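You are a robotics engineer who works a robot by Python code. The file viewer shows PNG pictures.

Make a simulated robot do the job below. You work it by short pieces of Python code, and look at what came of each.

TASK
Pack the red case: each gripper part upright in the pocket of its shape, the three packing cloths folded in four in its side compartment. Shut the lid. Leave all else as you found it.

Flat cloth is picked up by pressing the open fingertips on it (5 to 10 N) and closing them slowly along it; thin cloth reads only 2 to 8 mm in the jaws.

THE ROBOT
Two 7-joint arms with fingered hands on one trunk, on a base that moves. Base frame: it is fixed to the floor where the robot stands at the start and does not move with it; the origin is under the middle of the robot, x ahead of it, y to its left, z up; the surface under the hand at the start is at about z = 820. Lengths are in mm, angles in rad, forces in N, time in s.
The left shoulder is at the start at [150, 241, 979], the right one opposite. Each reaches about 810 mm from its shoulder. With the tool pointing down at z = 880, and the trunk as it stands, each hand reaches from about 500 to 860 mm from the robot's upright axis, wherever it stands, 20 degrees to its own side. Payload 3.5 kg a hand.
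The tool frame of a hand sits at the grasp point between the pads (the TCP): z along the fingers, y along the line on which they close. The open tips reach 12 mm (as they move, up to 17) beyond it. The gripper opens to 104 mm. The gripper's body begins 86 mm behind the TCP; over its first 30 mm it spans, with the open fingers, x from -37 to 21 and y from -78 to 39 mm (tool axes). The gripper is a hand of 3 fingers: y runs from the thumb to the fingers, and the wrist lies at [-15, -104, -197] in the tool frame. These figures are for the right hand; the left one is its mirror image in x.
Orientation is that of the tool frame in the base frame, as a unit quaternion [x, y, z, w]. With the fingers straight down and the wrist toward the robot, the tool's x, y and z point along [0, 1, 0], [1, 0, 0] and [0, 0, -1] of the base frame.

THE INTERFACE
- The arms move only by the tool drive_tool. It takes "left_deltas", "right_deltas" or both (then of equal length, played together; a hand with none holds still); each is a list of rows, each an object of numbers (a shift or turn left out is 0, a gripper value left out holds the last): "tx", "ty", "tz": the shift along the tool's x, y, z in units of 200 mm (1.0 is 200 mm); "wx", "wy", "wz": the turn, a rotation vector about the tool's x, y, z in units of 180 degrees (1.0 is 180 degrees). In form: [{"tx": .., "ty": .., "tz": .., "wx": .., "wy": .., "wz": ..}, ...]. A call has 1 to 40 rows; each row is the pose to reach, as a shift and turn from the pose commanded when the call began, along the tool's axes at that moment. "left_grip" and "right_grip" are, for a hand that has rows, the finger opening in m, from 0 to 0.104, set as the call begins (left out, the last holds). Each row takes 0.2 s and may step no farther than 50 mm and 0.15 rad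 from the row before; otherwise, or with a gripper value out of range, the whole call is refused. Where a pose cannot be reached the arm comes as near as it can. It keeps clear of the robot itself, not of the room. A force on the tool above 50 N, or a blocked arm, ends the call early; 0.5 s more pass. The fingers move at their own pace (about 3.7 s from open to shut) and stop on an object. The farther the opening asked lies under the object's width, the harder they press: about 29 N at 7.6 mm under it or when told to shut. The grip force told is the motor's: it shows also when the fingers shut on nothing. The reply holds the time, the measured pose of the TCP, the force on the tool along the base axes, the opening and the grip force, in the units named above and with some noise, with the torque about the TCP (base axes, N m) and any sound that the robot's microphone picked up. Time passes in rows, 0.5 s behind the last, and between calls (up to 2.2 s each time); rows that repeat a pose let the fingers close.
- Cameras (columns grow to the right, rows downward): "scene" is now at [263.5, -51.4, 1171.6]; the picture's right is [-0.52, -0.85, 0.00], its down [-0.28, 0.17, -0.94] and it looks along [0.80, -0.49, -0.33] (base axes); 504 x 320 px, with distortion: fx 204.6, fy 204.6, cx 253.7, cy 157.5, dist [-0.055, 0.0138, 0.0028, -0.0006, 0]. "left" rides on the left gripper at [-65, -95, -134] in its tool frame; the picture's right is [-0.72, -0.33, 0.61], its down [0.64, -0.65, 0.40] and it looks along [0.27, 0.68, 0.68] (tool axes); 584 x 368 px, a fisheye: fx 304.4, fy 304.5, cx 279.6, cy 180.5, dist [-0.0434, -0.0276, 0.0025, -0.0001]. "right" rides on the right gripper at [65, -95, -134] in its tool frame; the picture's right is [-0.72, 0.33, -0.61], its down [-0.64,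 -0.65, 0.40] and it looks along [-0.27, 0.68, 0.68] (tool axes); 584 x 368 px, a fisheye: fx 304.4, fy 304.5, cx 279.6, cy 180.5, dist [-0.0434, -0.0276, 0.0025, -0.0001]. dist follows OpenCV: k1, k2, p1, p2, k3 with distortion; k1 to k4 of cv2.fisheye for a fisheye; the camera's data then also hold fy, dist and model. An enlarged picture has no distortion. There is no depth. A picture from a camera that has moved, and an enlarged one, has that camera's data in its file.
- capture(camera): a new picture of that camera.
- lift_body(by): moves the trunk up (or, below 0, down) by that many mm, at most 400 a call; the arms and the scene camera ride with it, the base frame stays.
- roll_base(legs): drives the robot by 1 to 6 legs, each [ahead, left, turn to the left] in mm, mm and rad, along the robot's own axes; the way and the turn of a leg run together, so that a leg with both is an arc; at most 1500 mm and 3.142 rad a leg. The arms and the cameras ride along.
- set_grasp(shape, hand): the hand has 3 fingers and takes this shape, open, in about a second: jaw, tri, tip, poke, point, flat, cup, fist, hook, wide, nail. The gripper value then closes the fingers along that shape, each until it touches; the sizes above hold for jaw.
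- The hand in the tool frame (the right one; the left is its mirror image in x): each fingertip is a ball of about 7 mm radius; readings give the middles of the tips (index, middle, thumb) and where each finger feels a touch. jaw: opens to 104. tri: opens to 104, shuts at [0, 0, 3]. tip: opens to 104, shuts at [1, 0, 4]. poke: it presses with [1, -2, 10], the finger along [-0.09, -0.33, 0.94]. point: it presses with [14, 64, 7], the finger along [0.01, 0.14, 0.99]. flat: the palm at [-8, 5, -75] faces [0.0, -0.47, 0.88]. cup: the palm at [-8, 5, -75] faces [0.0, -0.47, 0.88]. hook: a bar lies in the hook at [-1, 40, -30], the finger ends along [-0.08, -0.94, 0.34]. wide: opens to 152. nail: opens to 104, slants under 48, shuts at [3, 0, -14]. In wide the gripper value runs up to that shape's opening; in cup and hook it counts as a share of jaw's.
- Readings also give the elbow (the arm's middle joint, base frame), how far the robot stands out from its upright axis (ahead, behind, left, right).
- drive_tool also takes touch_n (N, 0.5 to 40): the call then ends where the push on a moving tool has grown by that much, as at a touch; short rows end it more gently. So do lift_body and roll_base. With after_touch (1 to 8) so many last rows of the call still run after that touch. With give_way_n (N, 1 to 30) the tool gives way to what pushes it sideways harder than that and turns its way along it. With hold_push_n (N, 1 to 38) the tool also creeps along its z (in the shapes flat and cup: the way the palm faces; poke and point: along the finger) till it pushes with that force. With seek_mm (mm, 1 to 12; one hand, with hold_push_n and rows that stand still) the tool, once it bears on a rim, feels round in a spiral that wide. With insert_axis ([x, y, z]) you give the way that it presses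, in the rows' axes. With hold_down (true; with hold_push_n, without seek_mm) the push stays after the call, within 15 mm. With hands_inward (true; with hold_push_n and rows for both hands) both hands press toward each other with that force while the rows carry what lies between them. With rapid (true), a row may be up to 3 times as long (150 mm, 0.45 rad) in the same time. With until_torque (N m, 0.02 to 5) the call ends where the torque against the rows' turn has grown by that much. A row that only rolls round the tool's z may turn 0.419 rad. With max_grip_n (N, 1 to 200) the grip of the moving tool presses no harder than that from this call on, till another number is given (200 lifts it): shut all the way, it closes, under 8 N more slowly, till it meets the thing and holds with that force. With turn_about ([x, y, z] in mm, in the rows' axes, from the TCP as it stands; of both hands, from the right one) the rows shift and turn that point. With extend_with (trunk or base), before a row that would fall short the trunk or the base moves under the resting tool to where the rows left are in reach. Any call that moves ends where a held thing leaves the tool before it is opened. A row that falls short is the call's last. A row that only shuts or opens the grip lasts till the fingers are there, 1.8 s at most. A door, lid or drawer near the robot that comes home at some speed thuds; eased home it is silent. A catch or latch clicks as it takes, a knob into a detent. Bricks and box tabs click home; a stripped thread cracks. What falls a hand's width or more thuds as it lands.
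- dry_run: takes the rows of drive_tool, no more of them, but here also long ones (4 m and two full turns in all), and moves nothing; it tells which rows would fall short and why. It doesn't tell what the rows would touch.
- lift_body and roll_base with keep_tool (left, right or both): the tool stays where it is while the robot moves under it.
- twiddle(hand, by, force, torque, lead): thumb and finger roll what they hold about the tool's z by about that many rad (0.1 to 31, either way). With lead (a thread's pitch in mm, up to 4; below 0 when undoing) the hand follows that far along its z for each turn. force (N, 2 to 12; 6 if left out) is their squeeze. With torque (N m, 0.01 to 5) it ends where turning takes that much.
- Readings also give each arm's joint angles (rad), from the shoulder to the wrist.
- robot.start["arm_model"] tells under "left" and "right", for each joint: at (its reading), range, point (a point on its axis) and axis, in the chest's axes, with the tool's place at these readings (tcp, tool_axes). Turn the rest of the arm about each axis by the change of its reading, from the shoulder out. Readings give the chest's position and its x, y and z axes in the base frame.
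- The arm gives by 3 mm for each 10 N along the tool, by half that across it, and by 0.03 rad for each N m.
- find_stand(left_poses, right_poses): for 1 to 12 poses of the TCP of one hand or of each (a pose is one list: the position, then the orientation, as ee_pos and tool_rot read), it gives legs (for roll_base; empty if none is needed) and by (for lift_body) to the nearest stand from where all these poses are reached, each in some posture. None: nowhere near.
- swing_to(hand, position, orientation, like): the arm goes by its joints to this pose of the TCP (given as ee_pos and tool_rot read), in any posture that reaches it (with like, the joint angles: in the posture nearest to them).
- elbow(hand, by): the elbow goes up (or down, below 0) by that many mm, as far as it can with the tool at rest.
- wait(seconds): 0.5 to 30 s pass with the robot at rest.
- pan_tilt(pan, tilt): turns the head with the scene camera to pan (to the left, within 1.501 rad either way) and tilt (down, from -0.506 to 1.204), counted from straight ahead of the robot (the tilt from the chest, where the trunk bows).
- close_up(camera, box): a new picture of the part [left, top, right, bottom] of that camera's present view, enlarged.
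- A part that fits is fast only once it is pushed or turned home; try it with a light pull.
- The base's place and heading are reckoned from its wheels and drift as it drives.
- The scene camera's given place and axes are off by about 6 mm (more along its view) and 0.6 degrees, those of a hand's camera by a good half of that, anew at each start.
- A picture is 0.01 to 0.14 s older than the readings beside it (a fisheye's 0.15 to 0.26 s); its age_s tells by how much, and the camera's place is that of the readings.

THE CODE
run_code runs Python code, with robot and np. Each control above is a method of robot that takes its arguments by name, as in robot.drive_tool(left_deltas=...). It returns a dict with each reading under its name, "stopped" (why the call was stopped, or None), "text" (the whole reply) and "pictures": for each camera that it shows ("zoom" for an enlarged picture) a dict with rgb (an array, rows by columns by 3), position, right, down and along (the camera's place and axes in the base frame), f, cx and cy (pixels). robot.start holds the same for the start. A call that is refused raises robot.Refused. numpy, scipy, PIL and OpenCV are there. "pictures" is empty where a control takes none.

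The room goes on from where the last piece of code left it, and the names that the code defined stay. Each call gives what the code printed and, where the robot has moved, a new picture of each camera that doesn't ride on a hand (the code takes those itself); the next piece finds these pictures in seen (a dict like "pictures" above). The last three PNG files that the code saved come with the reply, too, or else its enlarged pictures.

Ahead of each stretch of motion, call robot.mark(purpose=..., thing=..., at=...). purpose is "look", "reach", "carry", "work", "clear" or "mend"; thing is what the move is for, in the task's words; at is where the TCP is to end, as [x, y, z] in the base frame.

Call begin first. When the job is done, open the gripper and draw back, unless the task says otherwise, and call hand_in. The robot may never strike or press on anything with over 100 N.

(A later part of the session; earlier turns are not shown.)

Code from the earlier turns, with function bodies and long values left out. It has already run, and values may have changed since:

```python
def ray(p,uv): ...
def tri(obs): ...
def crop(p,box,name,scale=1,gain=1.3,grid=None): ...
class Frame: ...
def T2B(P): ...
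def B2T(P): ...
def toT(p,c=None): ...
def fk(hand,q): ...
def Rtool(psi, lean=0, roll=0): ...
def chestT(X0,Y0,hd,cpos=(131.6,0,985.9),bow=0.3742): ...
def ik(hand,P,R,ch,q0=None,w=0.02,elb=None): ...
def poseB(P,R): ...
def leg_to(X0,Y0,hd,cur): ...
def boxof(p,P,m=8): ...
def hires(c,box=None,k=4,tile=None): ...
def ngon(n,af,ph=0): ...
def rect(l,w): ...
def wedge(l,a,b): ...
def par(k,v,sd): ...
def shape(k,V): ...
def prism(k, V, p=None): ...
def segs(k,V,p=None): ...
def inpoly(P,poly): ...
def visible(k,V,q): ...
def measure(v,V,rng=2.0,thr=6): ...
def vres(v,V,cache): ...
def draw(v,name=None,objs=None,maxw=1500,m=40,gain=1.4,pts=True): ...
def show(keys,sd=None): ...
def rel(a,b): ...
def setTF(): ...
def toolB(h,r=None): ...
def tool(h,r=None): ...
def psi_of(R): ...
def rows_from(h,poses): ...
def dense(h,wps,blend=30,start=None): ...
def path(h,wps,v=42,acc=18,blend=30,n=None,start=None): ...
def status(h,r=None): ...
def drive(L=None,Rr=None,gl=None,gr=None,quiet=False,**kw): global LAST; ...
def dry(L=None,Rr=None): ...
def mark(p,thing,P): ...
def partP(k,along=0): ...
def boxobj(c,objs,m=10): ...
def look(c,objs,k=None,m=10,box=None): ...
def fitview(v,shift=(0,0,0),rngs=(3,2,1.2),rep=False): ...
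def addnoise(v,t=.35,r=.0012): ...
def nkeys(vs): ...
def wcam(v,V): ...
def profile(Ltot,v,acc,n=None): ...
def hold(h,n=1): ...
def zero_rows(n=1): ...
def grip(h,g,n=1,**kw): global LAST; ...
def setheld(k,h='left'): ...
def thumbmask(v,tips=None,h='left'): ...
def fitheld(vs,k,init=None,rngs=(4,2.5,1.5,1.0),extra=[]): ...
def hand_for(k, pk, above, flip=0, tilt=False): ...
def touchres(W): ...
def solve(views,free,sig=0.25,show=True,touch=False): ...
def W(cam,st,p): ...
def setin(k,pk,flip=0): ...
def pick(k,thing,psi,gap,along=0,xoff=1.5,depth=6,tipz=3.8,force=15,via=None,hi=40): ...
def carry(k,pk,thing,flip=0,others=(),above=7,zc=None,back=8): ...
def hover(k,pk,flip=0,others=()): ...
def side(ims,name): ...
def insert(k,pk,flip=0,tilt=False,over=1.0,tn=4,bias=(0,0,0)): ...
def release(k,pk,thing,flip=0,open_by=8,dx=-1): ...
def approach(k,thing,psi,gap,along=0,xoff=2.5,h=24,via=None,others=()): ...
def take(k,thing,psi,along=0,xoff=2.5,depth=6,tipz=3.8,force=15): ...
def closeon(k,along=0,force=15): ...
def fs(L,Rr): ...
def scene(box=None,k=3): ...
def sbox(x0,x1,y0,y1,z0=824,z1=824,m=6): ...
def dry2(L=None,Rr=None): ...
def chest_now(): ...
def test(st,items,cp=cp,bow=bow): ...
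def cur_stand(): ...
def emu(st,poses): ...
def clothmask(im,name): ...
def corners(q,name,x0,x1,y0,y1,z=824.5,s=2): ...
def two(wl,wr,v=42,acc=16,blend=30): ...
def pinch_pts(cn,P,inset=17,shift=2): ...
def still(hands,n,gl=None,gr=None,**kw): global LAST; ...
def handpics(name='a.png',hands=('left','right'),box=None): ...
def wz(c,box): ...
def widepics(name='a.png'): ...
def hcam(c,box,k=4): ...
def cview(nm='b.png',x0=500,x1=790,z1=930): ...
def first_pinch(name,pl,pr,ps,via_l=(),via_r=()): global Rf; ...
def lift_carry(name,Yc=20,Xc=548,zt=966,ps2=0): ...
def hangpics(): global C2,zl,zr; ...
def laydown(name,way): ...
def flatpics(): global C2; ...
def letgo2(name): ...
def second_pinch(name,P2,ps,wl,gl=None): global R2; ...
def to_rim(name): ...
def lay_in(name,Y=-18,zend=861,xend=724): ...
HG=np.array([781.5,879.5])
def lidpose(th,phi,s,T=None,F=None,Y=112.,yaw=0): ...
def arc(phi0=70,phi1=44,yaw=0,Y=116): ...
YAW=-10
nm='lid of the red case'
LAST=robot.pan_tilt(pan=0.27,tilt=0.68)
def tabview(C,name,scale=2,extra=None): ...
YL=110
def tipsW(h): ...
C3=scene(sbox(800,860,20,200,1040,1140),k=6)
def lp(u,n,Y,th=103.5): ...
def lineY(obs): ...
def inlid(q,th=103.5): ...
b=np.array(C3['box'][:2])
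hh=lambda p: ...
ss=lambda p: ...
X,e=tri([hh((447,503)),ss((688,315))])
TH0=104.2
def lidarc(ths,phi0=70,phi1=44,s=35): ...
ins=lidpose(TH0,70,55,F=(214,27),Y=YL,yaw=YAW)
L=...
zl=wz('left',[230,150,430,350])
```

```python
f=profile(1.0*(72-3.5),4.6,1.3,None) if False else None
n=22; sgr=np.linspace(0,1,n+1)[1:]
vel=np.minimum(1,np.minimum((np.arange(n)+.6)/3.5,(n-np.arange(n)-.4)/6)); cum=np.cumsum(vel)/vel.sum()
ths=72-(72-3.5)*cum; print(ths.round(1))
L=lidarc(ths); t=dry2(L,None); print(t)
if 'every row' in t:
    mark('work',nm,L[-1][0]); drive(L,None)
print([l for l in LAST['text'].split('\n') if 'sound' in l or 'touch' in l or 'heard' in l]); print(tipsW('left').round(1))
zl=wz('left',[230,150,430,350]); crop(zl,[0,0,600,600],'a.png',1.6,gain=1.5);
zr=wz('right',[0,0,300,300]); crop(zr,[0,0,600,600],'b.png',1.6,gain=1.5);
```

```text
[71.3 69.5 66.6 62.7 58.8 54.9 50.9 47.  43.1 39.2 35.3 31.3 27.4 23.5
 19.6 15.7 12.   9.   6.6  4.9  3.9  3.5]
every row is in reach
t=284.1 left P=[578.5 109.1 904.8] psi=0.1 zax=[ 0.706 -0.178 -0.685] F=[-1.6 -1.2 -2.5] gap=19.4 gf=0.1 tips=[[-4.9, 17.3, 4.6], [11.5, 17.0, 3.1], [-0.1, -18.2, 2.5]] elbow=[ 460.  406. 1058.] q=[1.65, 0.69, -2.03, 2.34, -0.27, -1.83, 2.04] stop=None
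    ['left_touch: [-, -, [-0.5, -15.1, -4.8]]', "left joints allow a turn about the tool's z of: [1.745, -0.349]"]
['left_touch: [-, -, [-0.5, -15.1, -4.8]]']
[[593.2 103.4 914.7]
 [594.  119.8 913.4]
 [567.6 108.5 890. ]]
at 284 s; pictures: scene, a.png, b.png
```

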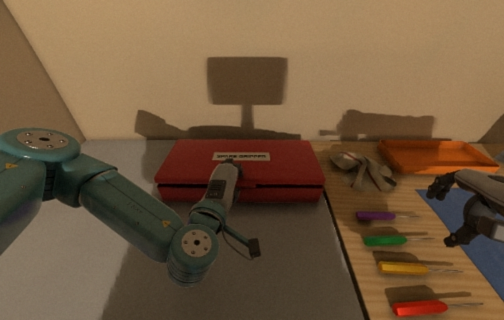

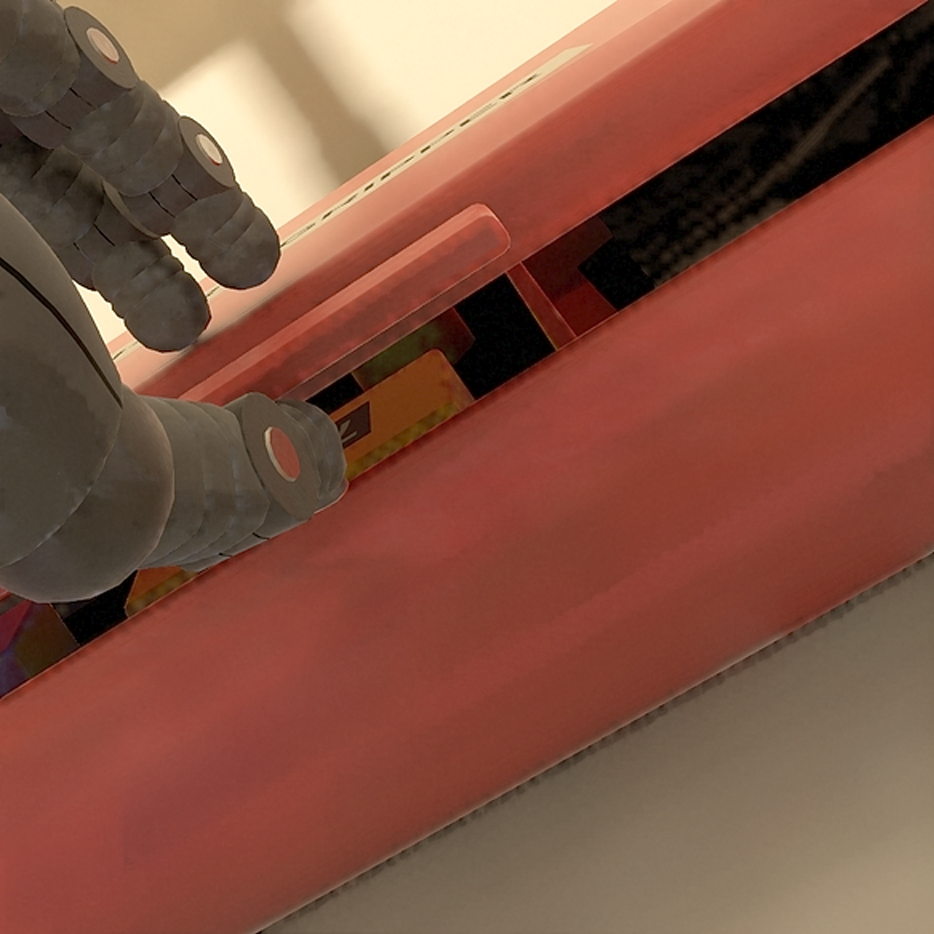

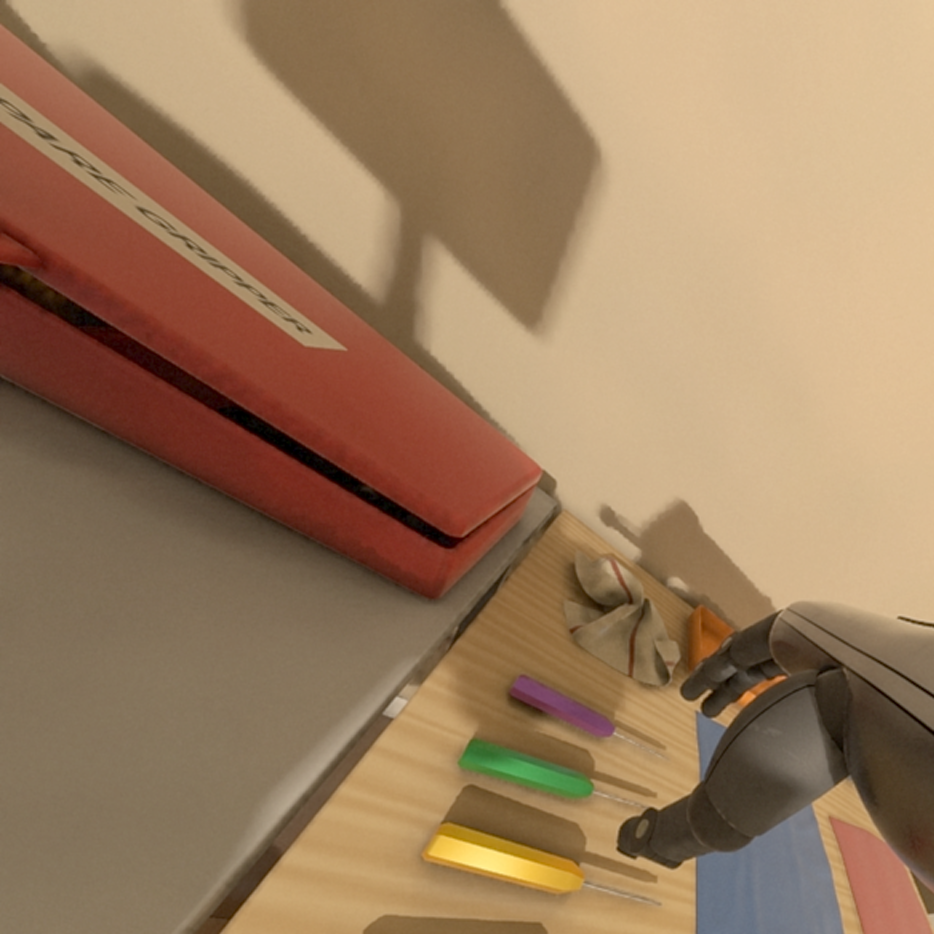

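```python
P0,R0=tool('left')
L=[(P0+[0,0,-d],R0) for d in (2,5,8,10.5,13,15,17,19,21,23,25)]
print(dry2(L,None))
mark('work',nm,P0+[0,0,-19]); drive(L,None,touch_n=9)
print([l for l in LAST['text'].split('\n') if 'sound' in l or 'touch' in l or 'hear' in l or 'click' in l]); print(tipsW('left').round(1))
zl=wz('left',[230,150,430,350]); crop(zl,[0,0,600,600],'a.png',1.6,gain=1.5);
zr=wz('right',[0,60,200,260]); crop(zr,[0,0,600,600],'b.png',1.6,gain=1.5);
```

```text
every row is in reach
t=286.8 left P=[578.6 108.9 889.8] psi=0.3 zax=[ 0.716 -0.176 -0.675] F=[-3.3 -0.7 -0.4] gap=21.1 gf=5.8 tips=[[-5.7, 14.4, 4.6], [11.1, 19.0, 3.3], [-0.1, -18.2, 2.5]] elbow=[ 460.  400. 1050.] q=[1.62, 0.67, -2.07, 2.3, -0.32, -1.84, 2.07] stop=stopped in row 11 (left hand): the force on the tool changed by as much as was asked; the commanded pose now lies on the row's line, as far along as the tool got
    ['left_touch: [[-6.7, 8.9, 6.4], [15.3, 16.0, 11.4], [0.2, -15.5, -6.1]]', "left joints allow a turn about the tool's z of: [1.745, -0.349]", 'heard: click', "stopped in row 11 (left hand): the force on the tool changed by as much as was asked; the commanded pose now lies on the row's line, as far along as the tool got"]
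['left_touch: [[-6.7, 8.9, 6.4], [15.3, 16.0, 11.4], [0.2, -15.5, -6.1]]', 'heard: click']
[[591.1 102.5 897.9]
 [595.4 119.3 900. ]
 [567.9 108.3 874.9]]
at 287 s; pictures: scene, a.png, b.png
```

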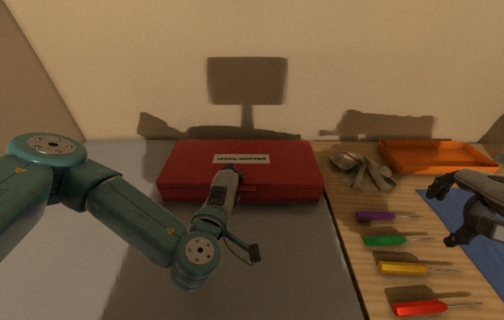

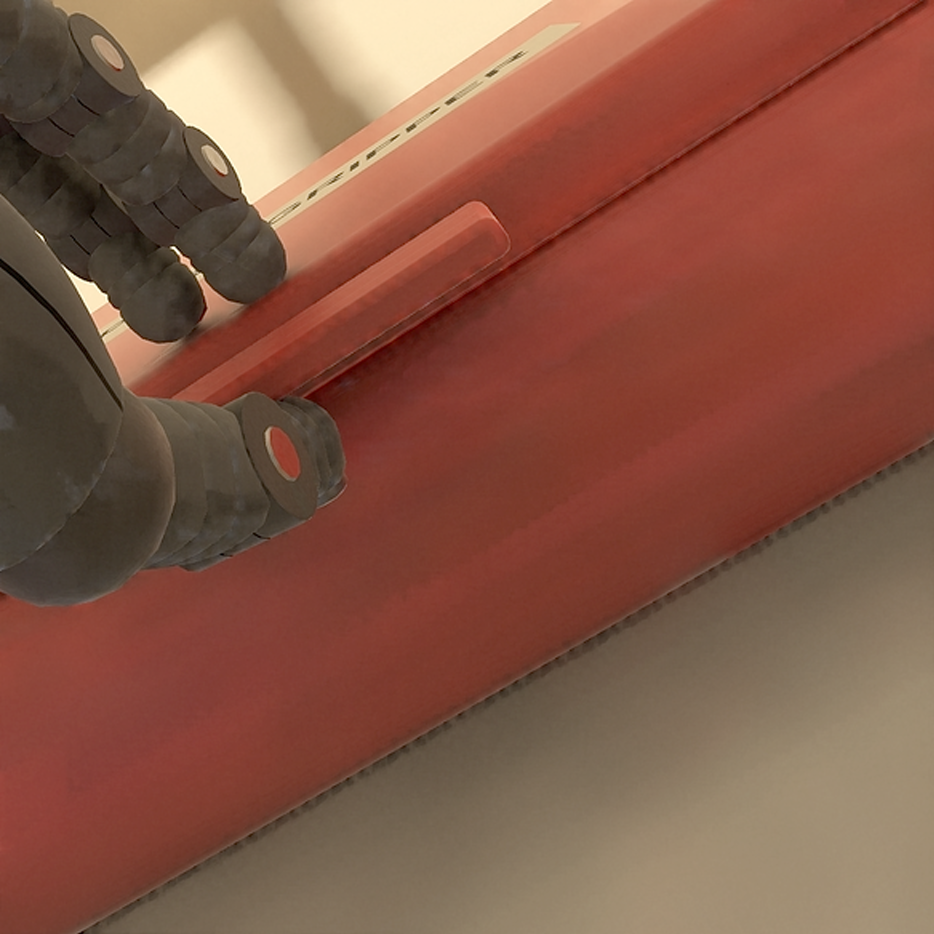

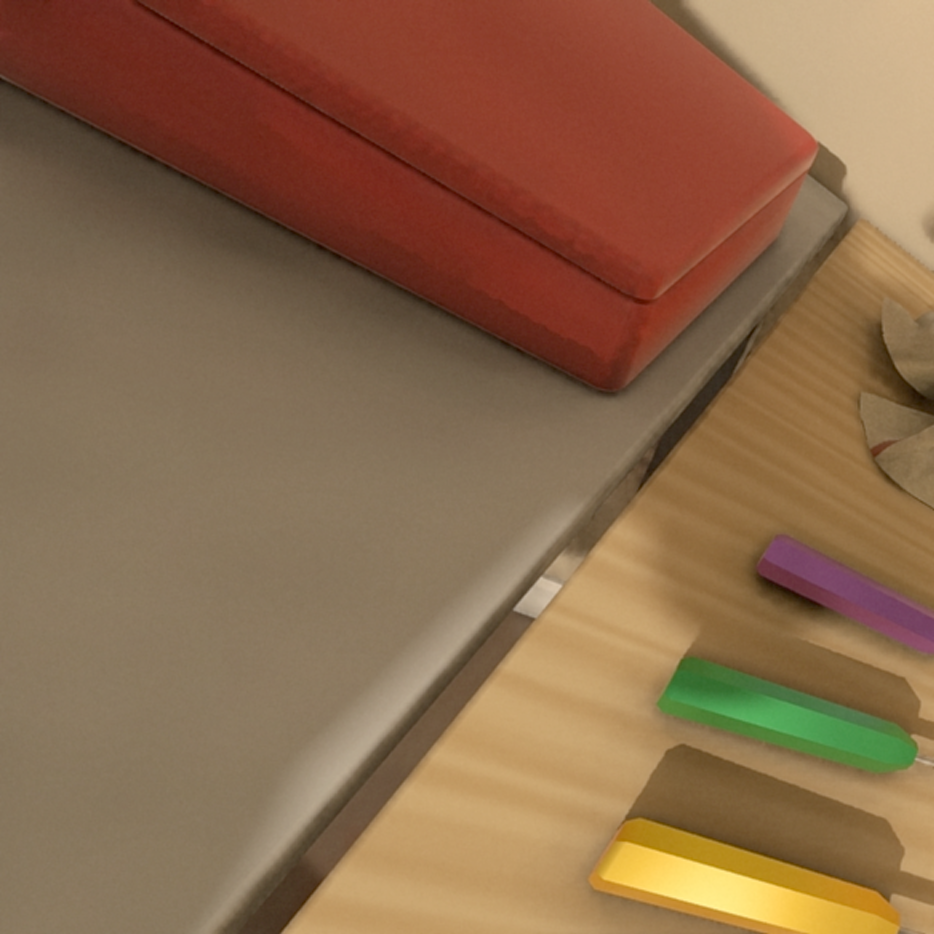

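```python
P0,R0=tool('left')
L0=[(P0+[0,0,-0.5],R0),(P0+[-1,0,-0.5],R0),(P0+[-4,0,0],R0)]
L1=path('left',[(P0+[-48,12,3],R0),((505,190,935),Rtool(-12,30)),((480,260,975),Rtool(-15,15))],v=30,acc=8,blend=25,start=L0[-1])
L=L0+L1; t=dry2(L,None); print(len(L),t); print([p.round(0).tolist() for p,_ in L])
if 'every row' in t:
    mark('clear',nm,L[-1][0]); drive(L,None,gl=70,max_grip_n=200)
print([l for l in LAST['text'].split('\n') if 'sound' in l or 'touch' in l or 'hear' in l or 'click' in l])
C3=scene(sbox(550,800,-130,350,820,900),k=5); crop(C3,C3['box'],'b.png',1.5,gain=1.5)
zl=wz('left',[200,0,500,260]); crop(zl,[0,0,600,600],'a.png',1.6,gain=1.5);
```

```text
15 left hand would fall short: row 7, 8, 9, 10, 11, 12, 13, 14, 15 (row 7: joint 4 at its end (1 is at the shoulder); short by 4.0 mm and 0.017 rad; the last pose is in reach with the trunk moved by 150.0 mm; with extend_with the robot looks for a place from which the rows are in reach)
[[579.0, 109.0, 889.0], [578.0, 109.0, 889.0], [575.0, 109.0, 890.0], [571.0, 110.0, 890.0], [559.0, 113.0, 891.0], [541.0, 119.0, 892.0], [526.0, 133.0, 900.0], [519.0, 153.0, 913.0], [511.0, 174.0, 925.0], [503.0, 195.0, 938.0], [494.0, 220.0, 952.0], [487.0, 240.0, 963.0], [483.0, 253.0, 971.0], [480.0, 259.0, 975.0], [480.0, 260.0, 975.0]]
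['left_touch: [[-6.7, 8.9, 6.4], [15.3, 16.0, 11.4], [0.2, -15.5, -6.1]]', 'heard: click']
at 287 s; pictures: scene, b.png, a.png
```

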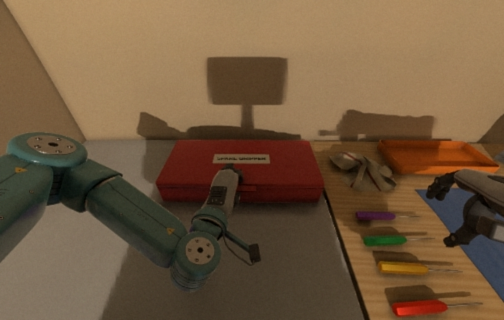

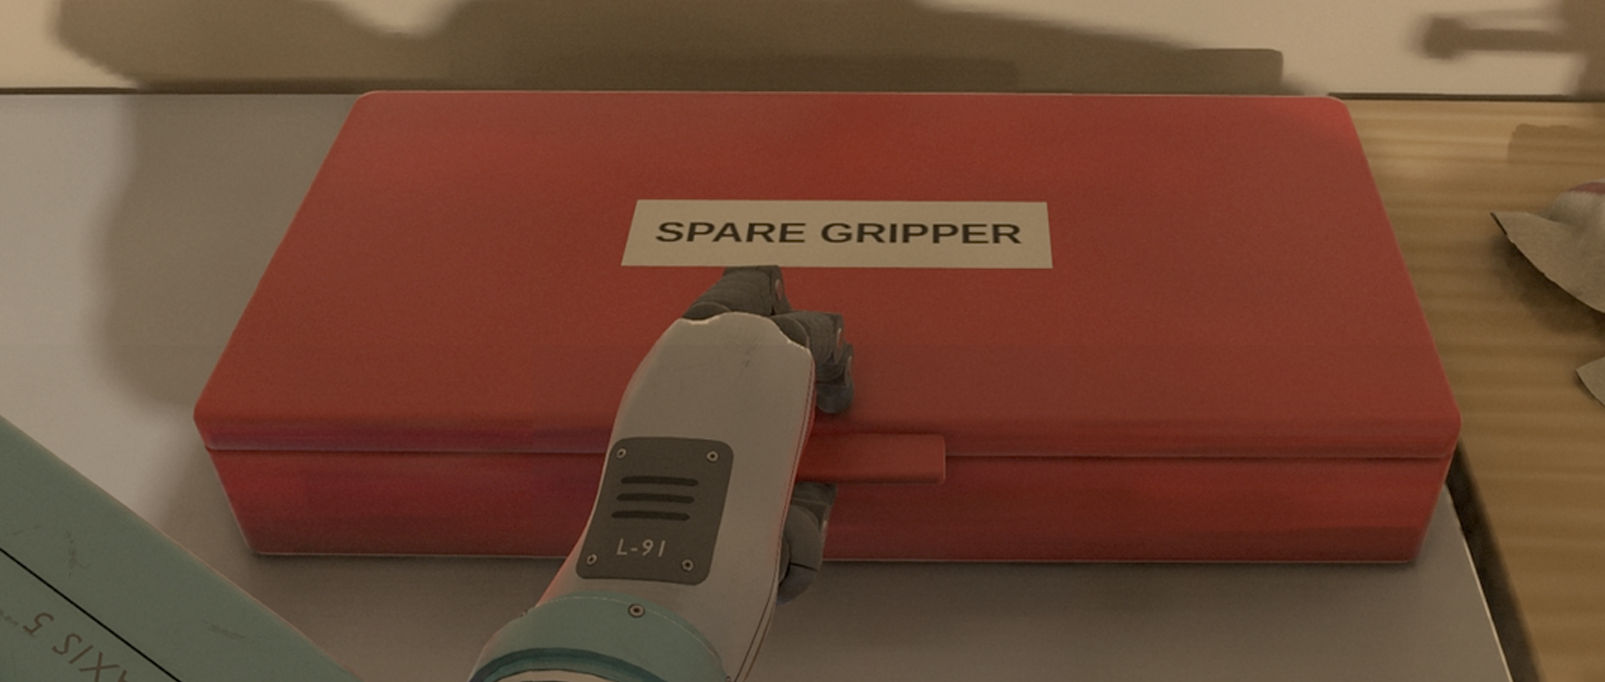

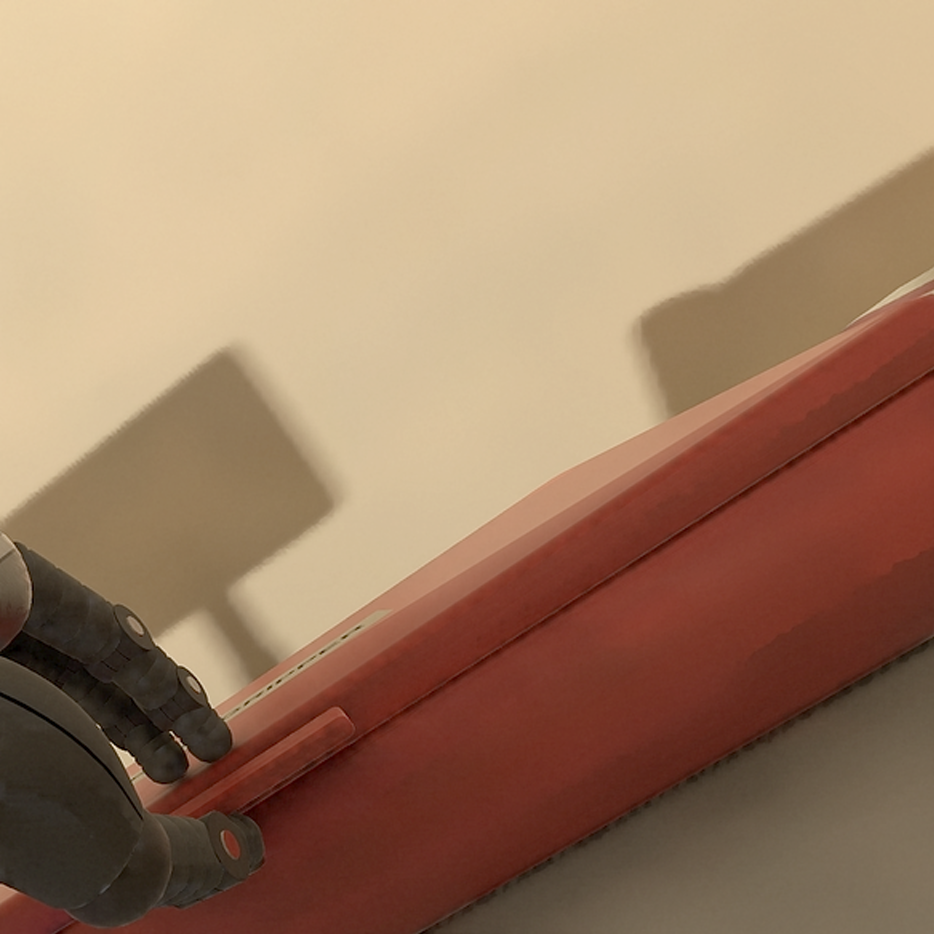

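```python
P0,R0=tool('left')
L0=[(P0+[0,0,-0.5],R0),(P0+[-1,0,-0.5],R0),(P0+[-3,0,0],R0)]
for end in [(500,150,1010),(520,150,1010),(540,170,1015)]:
    L1=path('left',[(P0+[-26,0,3],R0),((545,112,935),Rtool(-10,30)),(end,Rtool(-15,5))],v=26,acc=7,blend=14,start=L0[-1])
    L=L0+L1; t=dry2(L,None); print(end,len(L),t)
    if 'every row' in t: break
for p,R in L: print(p.round(0),'thumb',(p+R@[0,-42,3]).round(0),'finger',(p+R@[0,42,3]).round(0))
```

```text
(500, 150, 1010) 18 every row is in reach
[579. 109. 889.] thumb [552. 108. 857.] finger [610. 109. 918.]
[578. 109. 889.] thumb [551. 108. 857.] finger [609. 109. 918.]
[576. 109. 890.] thumb [549. 108. 857.] finger [607. 109. 918.]
[572. 109. 890.] thumb [546. 108. 858.] finger [603. 109. 919.]
[563. 109. 891.] thumb [536. 108. 859.] finger [594. 109. 920.]
[553. 109. 895.] thumb [525. 109. 863.] finger [584. 108. 923.]
[550. 110. 905.] thumb [521. 111. 874.] finger [584. 108. 931.]
[549. 110. 915.] thumb [518. 113. 886.] finger [583. 107. 938.]
[547. 111. 925.] thumb [514. 116. 899.] finger [583. 106. 946.]
[544. 113. 935.] thumb [510. 119. 912.] finger [582. 106. 954.]
[537. 119. 948.] thumb [501. 126. 927.] finger [576. 111. 964.]
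[529. 125. 962.] thumb [492. 133. 944.] finger [568. 117. 974.]
[521. 132. 975.] thumb [483. 141. 960.] finger [561. 123. 984.]
[513. 139. 988.] thumb [474. 148. 976.] finger [554. 129. 994.]
[507. 144. 999.] thumb [467. 154. 990.] finger [ 547.  134. 1002.]
[ 502.  148. 1006.] thumb [462. 159. 998.] finger [ 543.  137. 1008.]
[ 500.  150. 1010.] thumb [ 460.  161. 1003.] finger [ 541.  139. 1010.]
[ 500.  150. 1010.] thumb [ 460.  161. 1003.] finger [ 541.  139. 1011.]
at 287 s; pictures: scene
```

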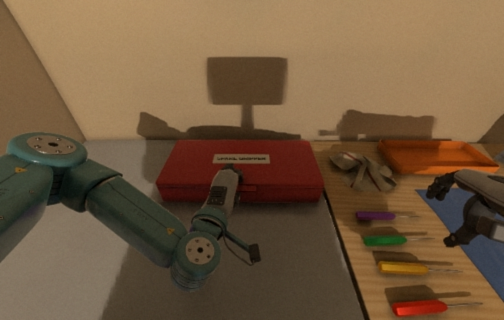

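```python
mark('clear',nm,L[-1][0]); drive(L,None,gl=70,max_grip_n=200)
print([l for l in LAST['text'].split('\n') if 'sound' in l or 'touch' in l or 'hear' in l or 'click' in l])
C3=scene(sbox(550,800,-130,350,820,900),k=5); crop(C3,C3['box'],'b.png',1.5,gain=1.5)
zl=wz('left',[170,0,540,368]); crop(zl,[0,0,600,600],'a.png',1.6,gain=1.5);
C4=scene([0,100,504,320],k=3); crop(C4,C4['box'],'c.png',1,gain=1.4);
```

```text
t=291.8 left P=[ 502.3  150.1 1010.4] psi=-14.9 zax=[ 0.071 -0.022 -0.997] F=[ 0.2 -0.5 -0.4] gap=69.0 gf=0.0 tips=[[-6.1, 41.6, 4.0], [11.2, 41.9, 3.6], [0.7, -43.1, 3.0]] elbow=[ 424.  472. 1164.] q=[2.07, 0.94, -1.46, 2.43, 1.21, -1.61, 1.48] stop=None
    ["left joints allow a turn about the tool's z of: [4.189, -2.094]"]
[]
at 292 s; pictures: scene, b.png, a.png, c.png
```

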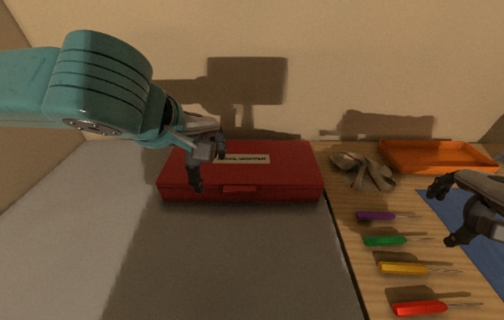

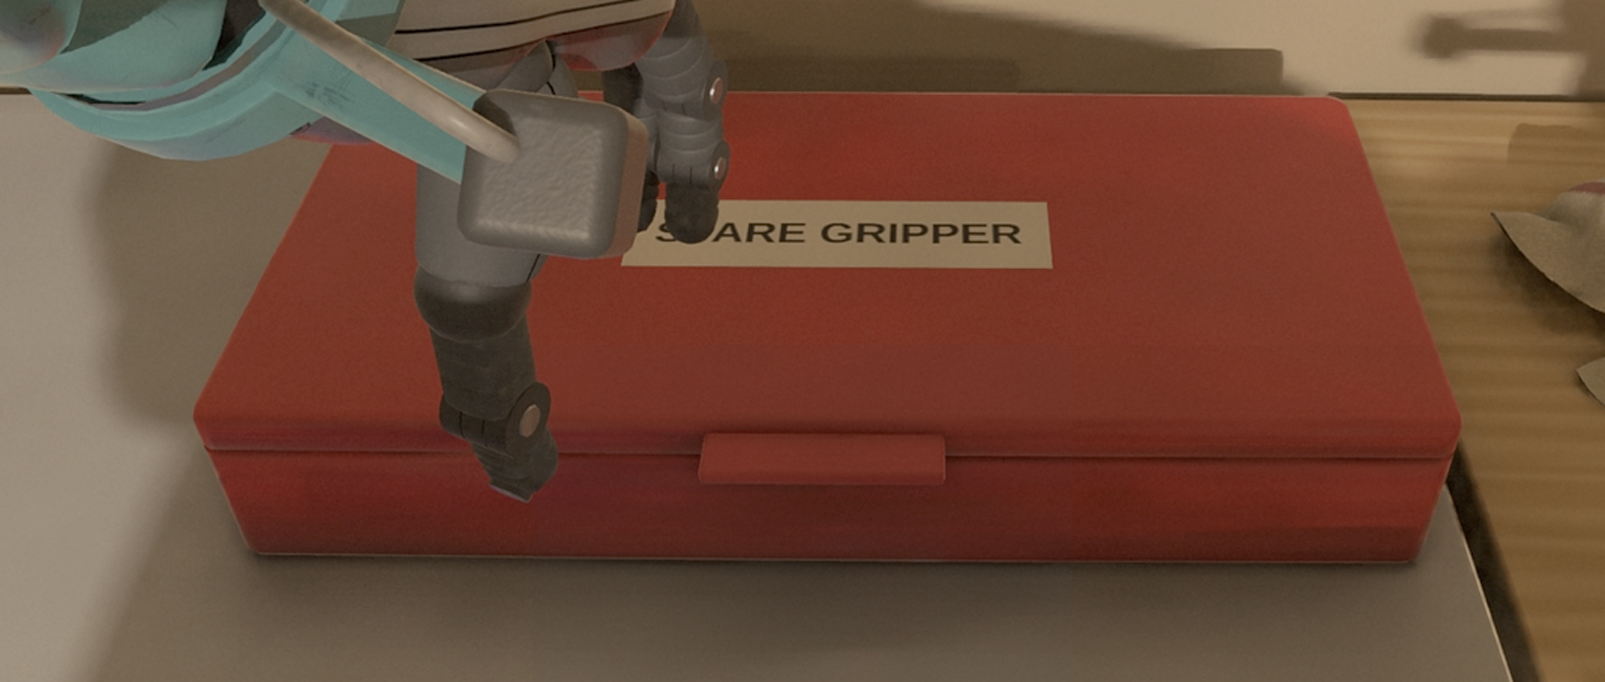

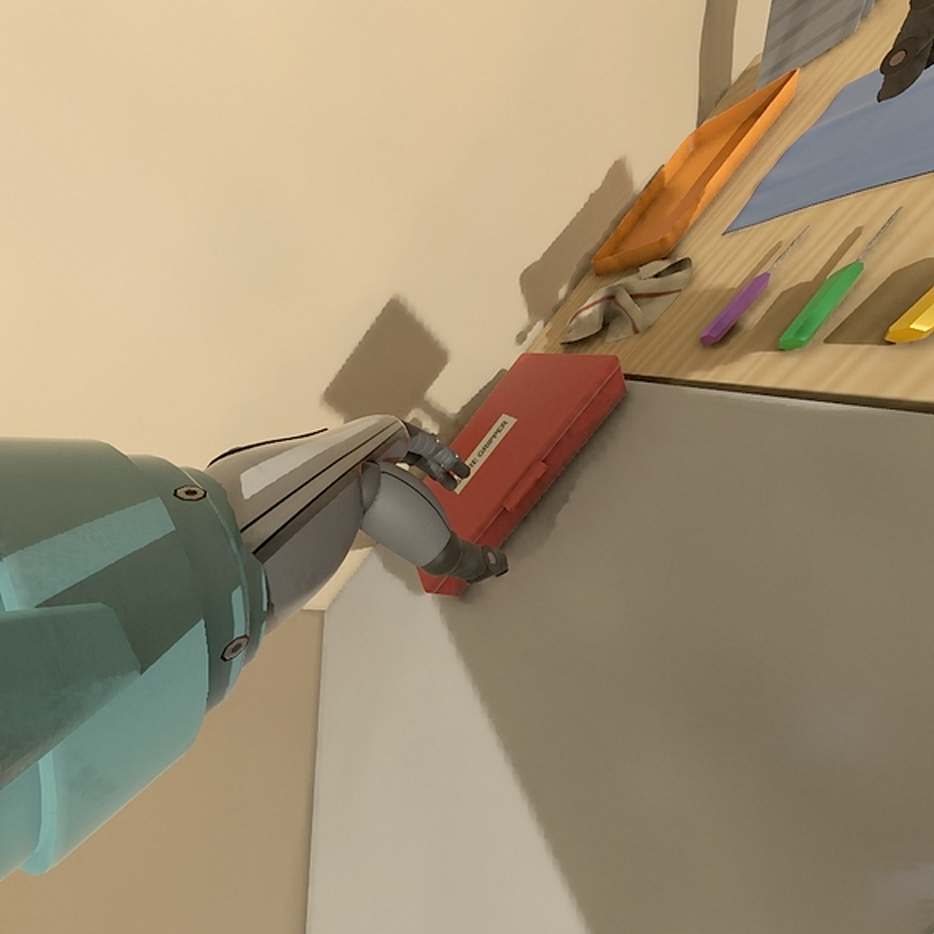

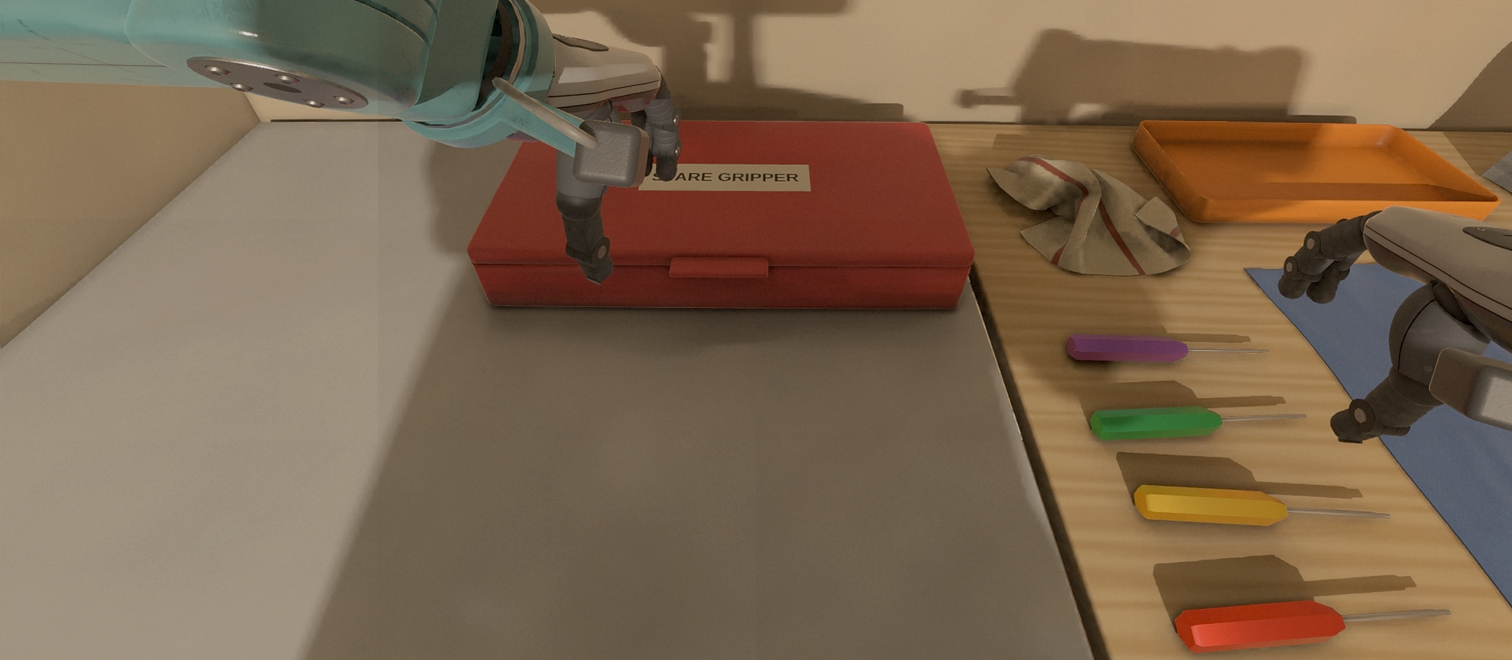

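Request:
hand_in()

```text
Handed in.
```

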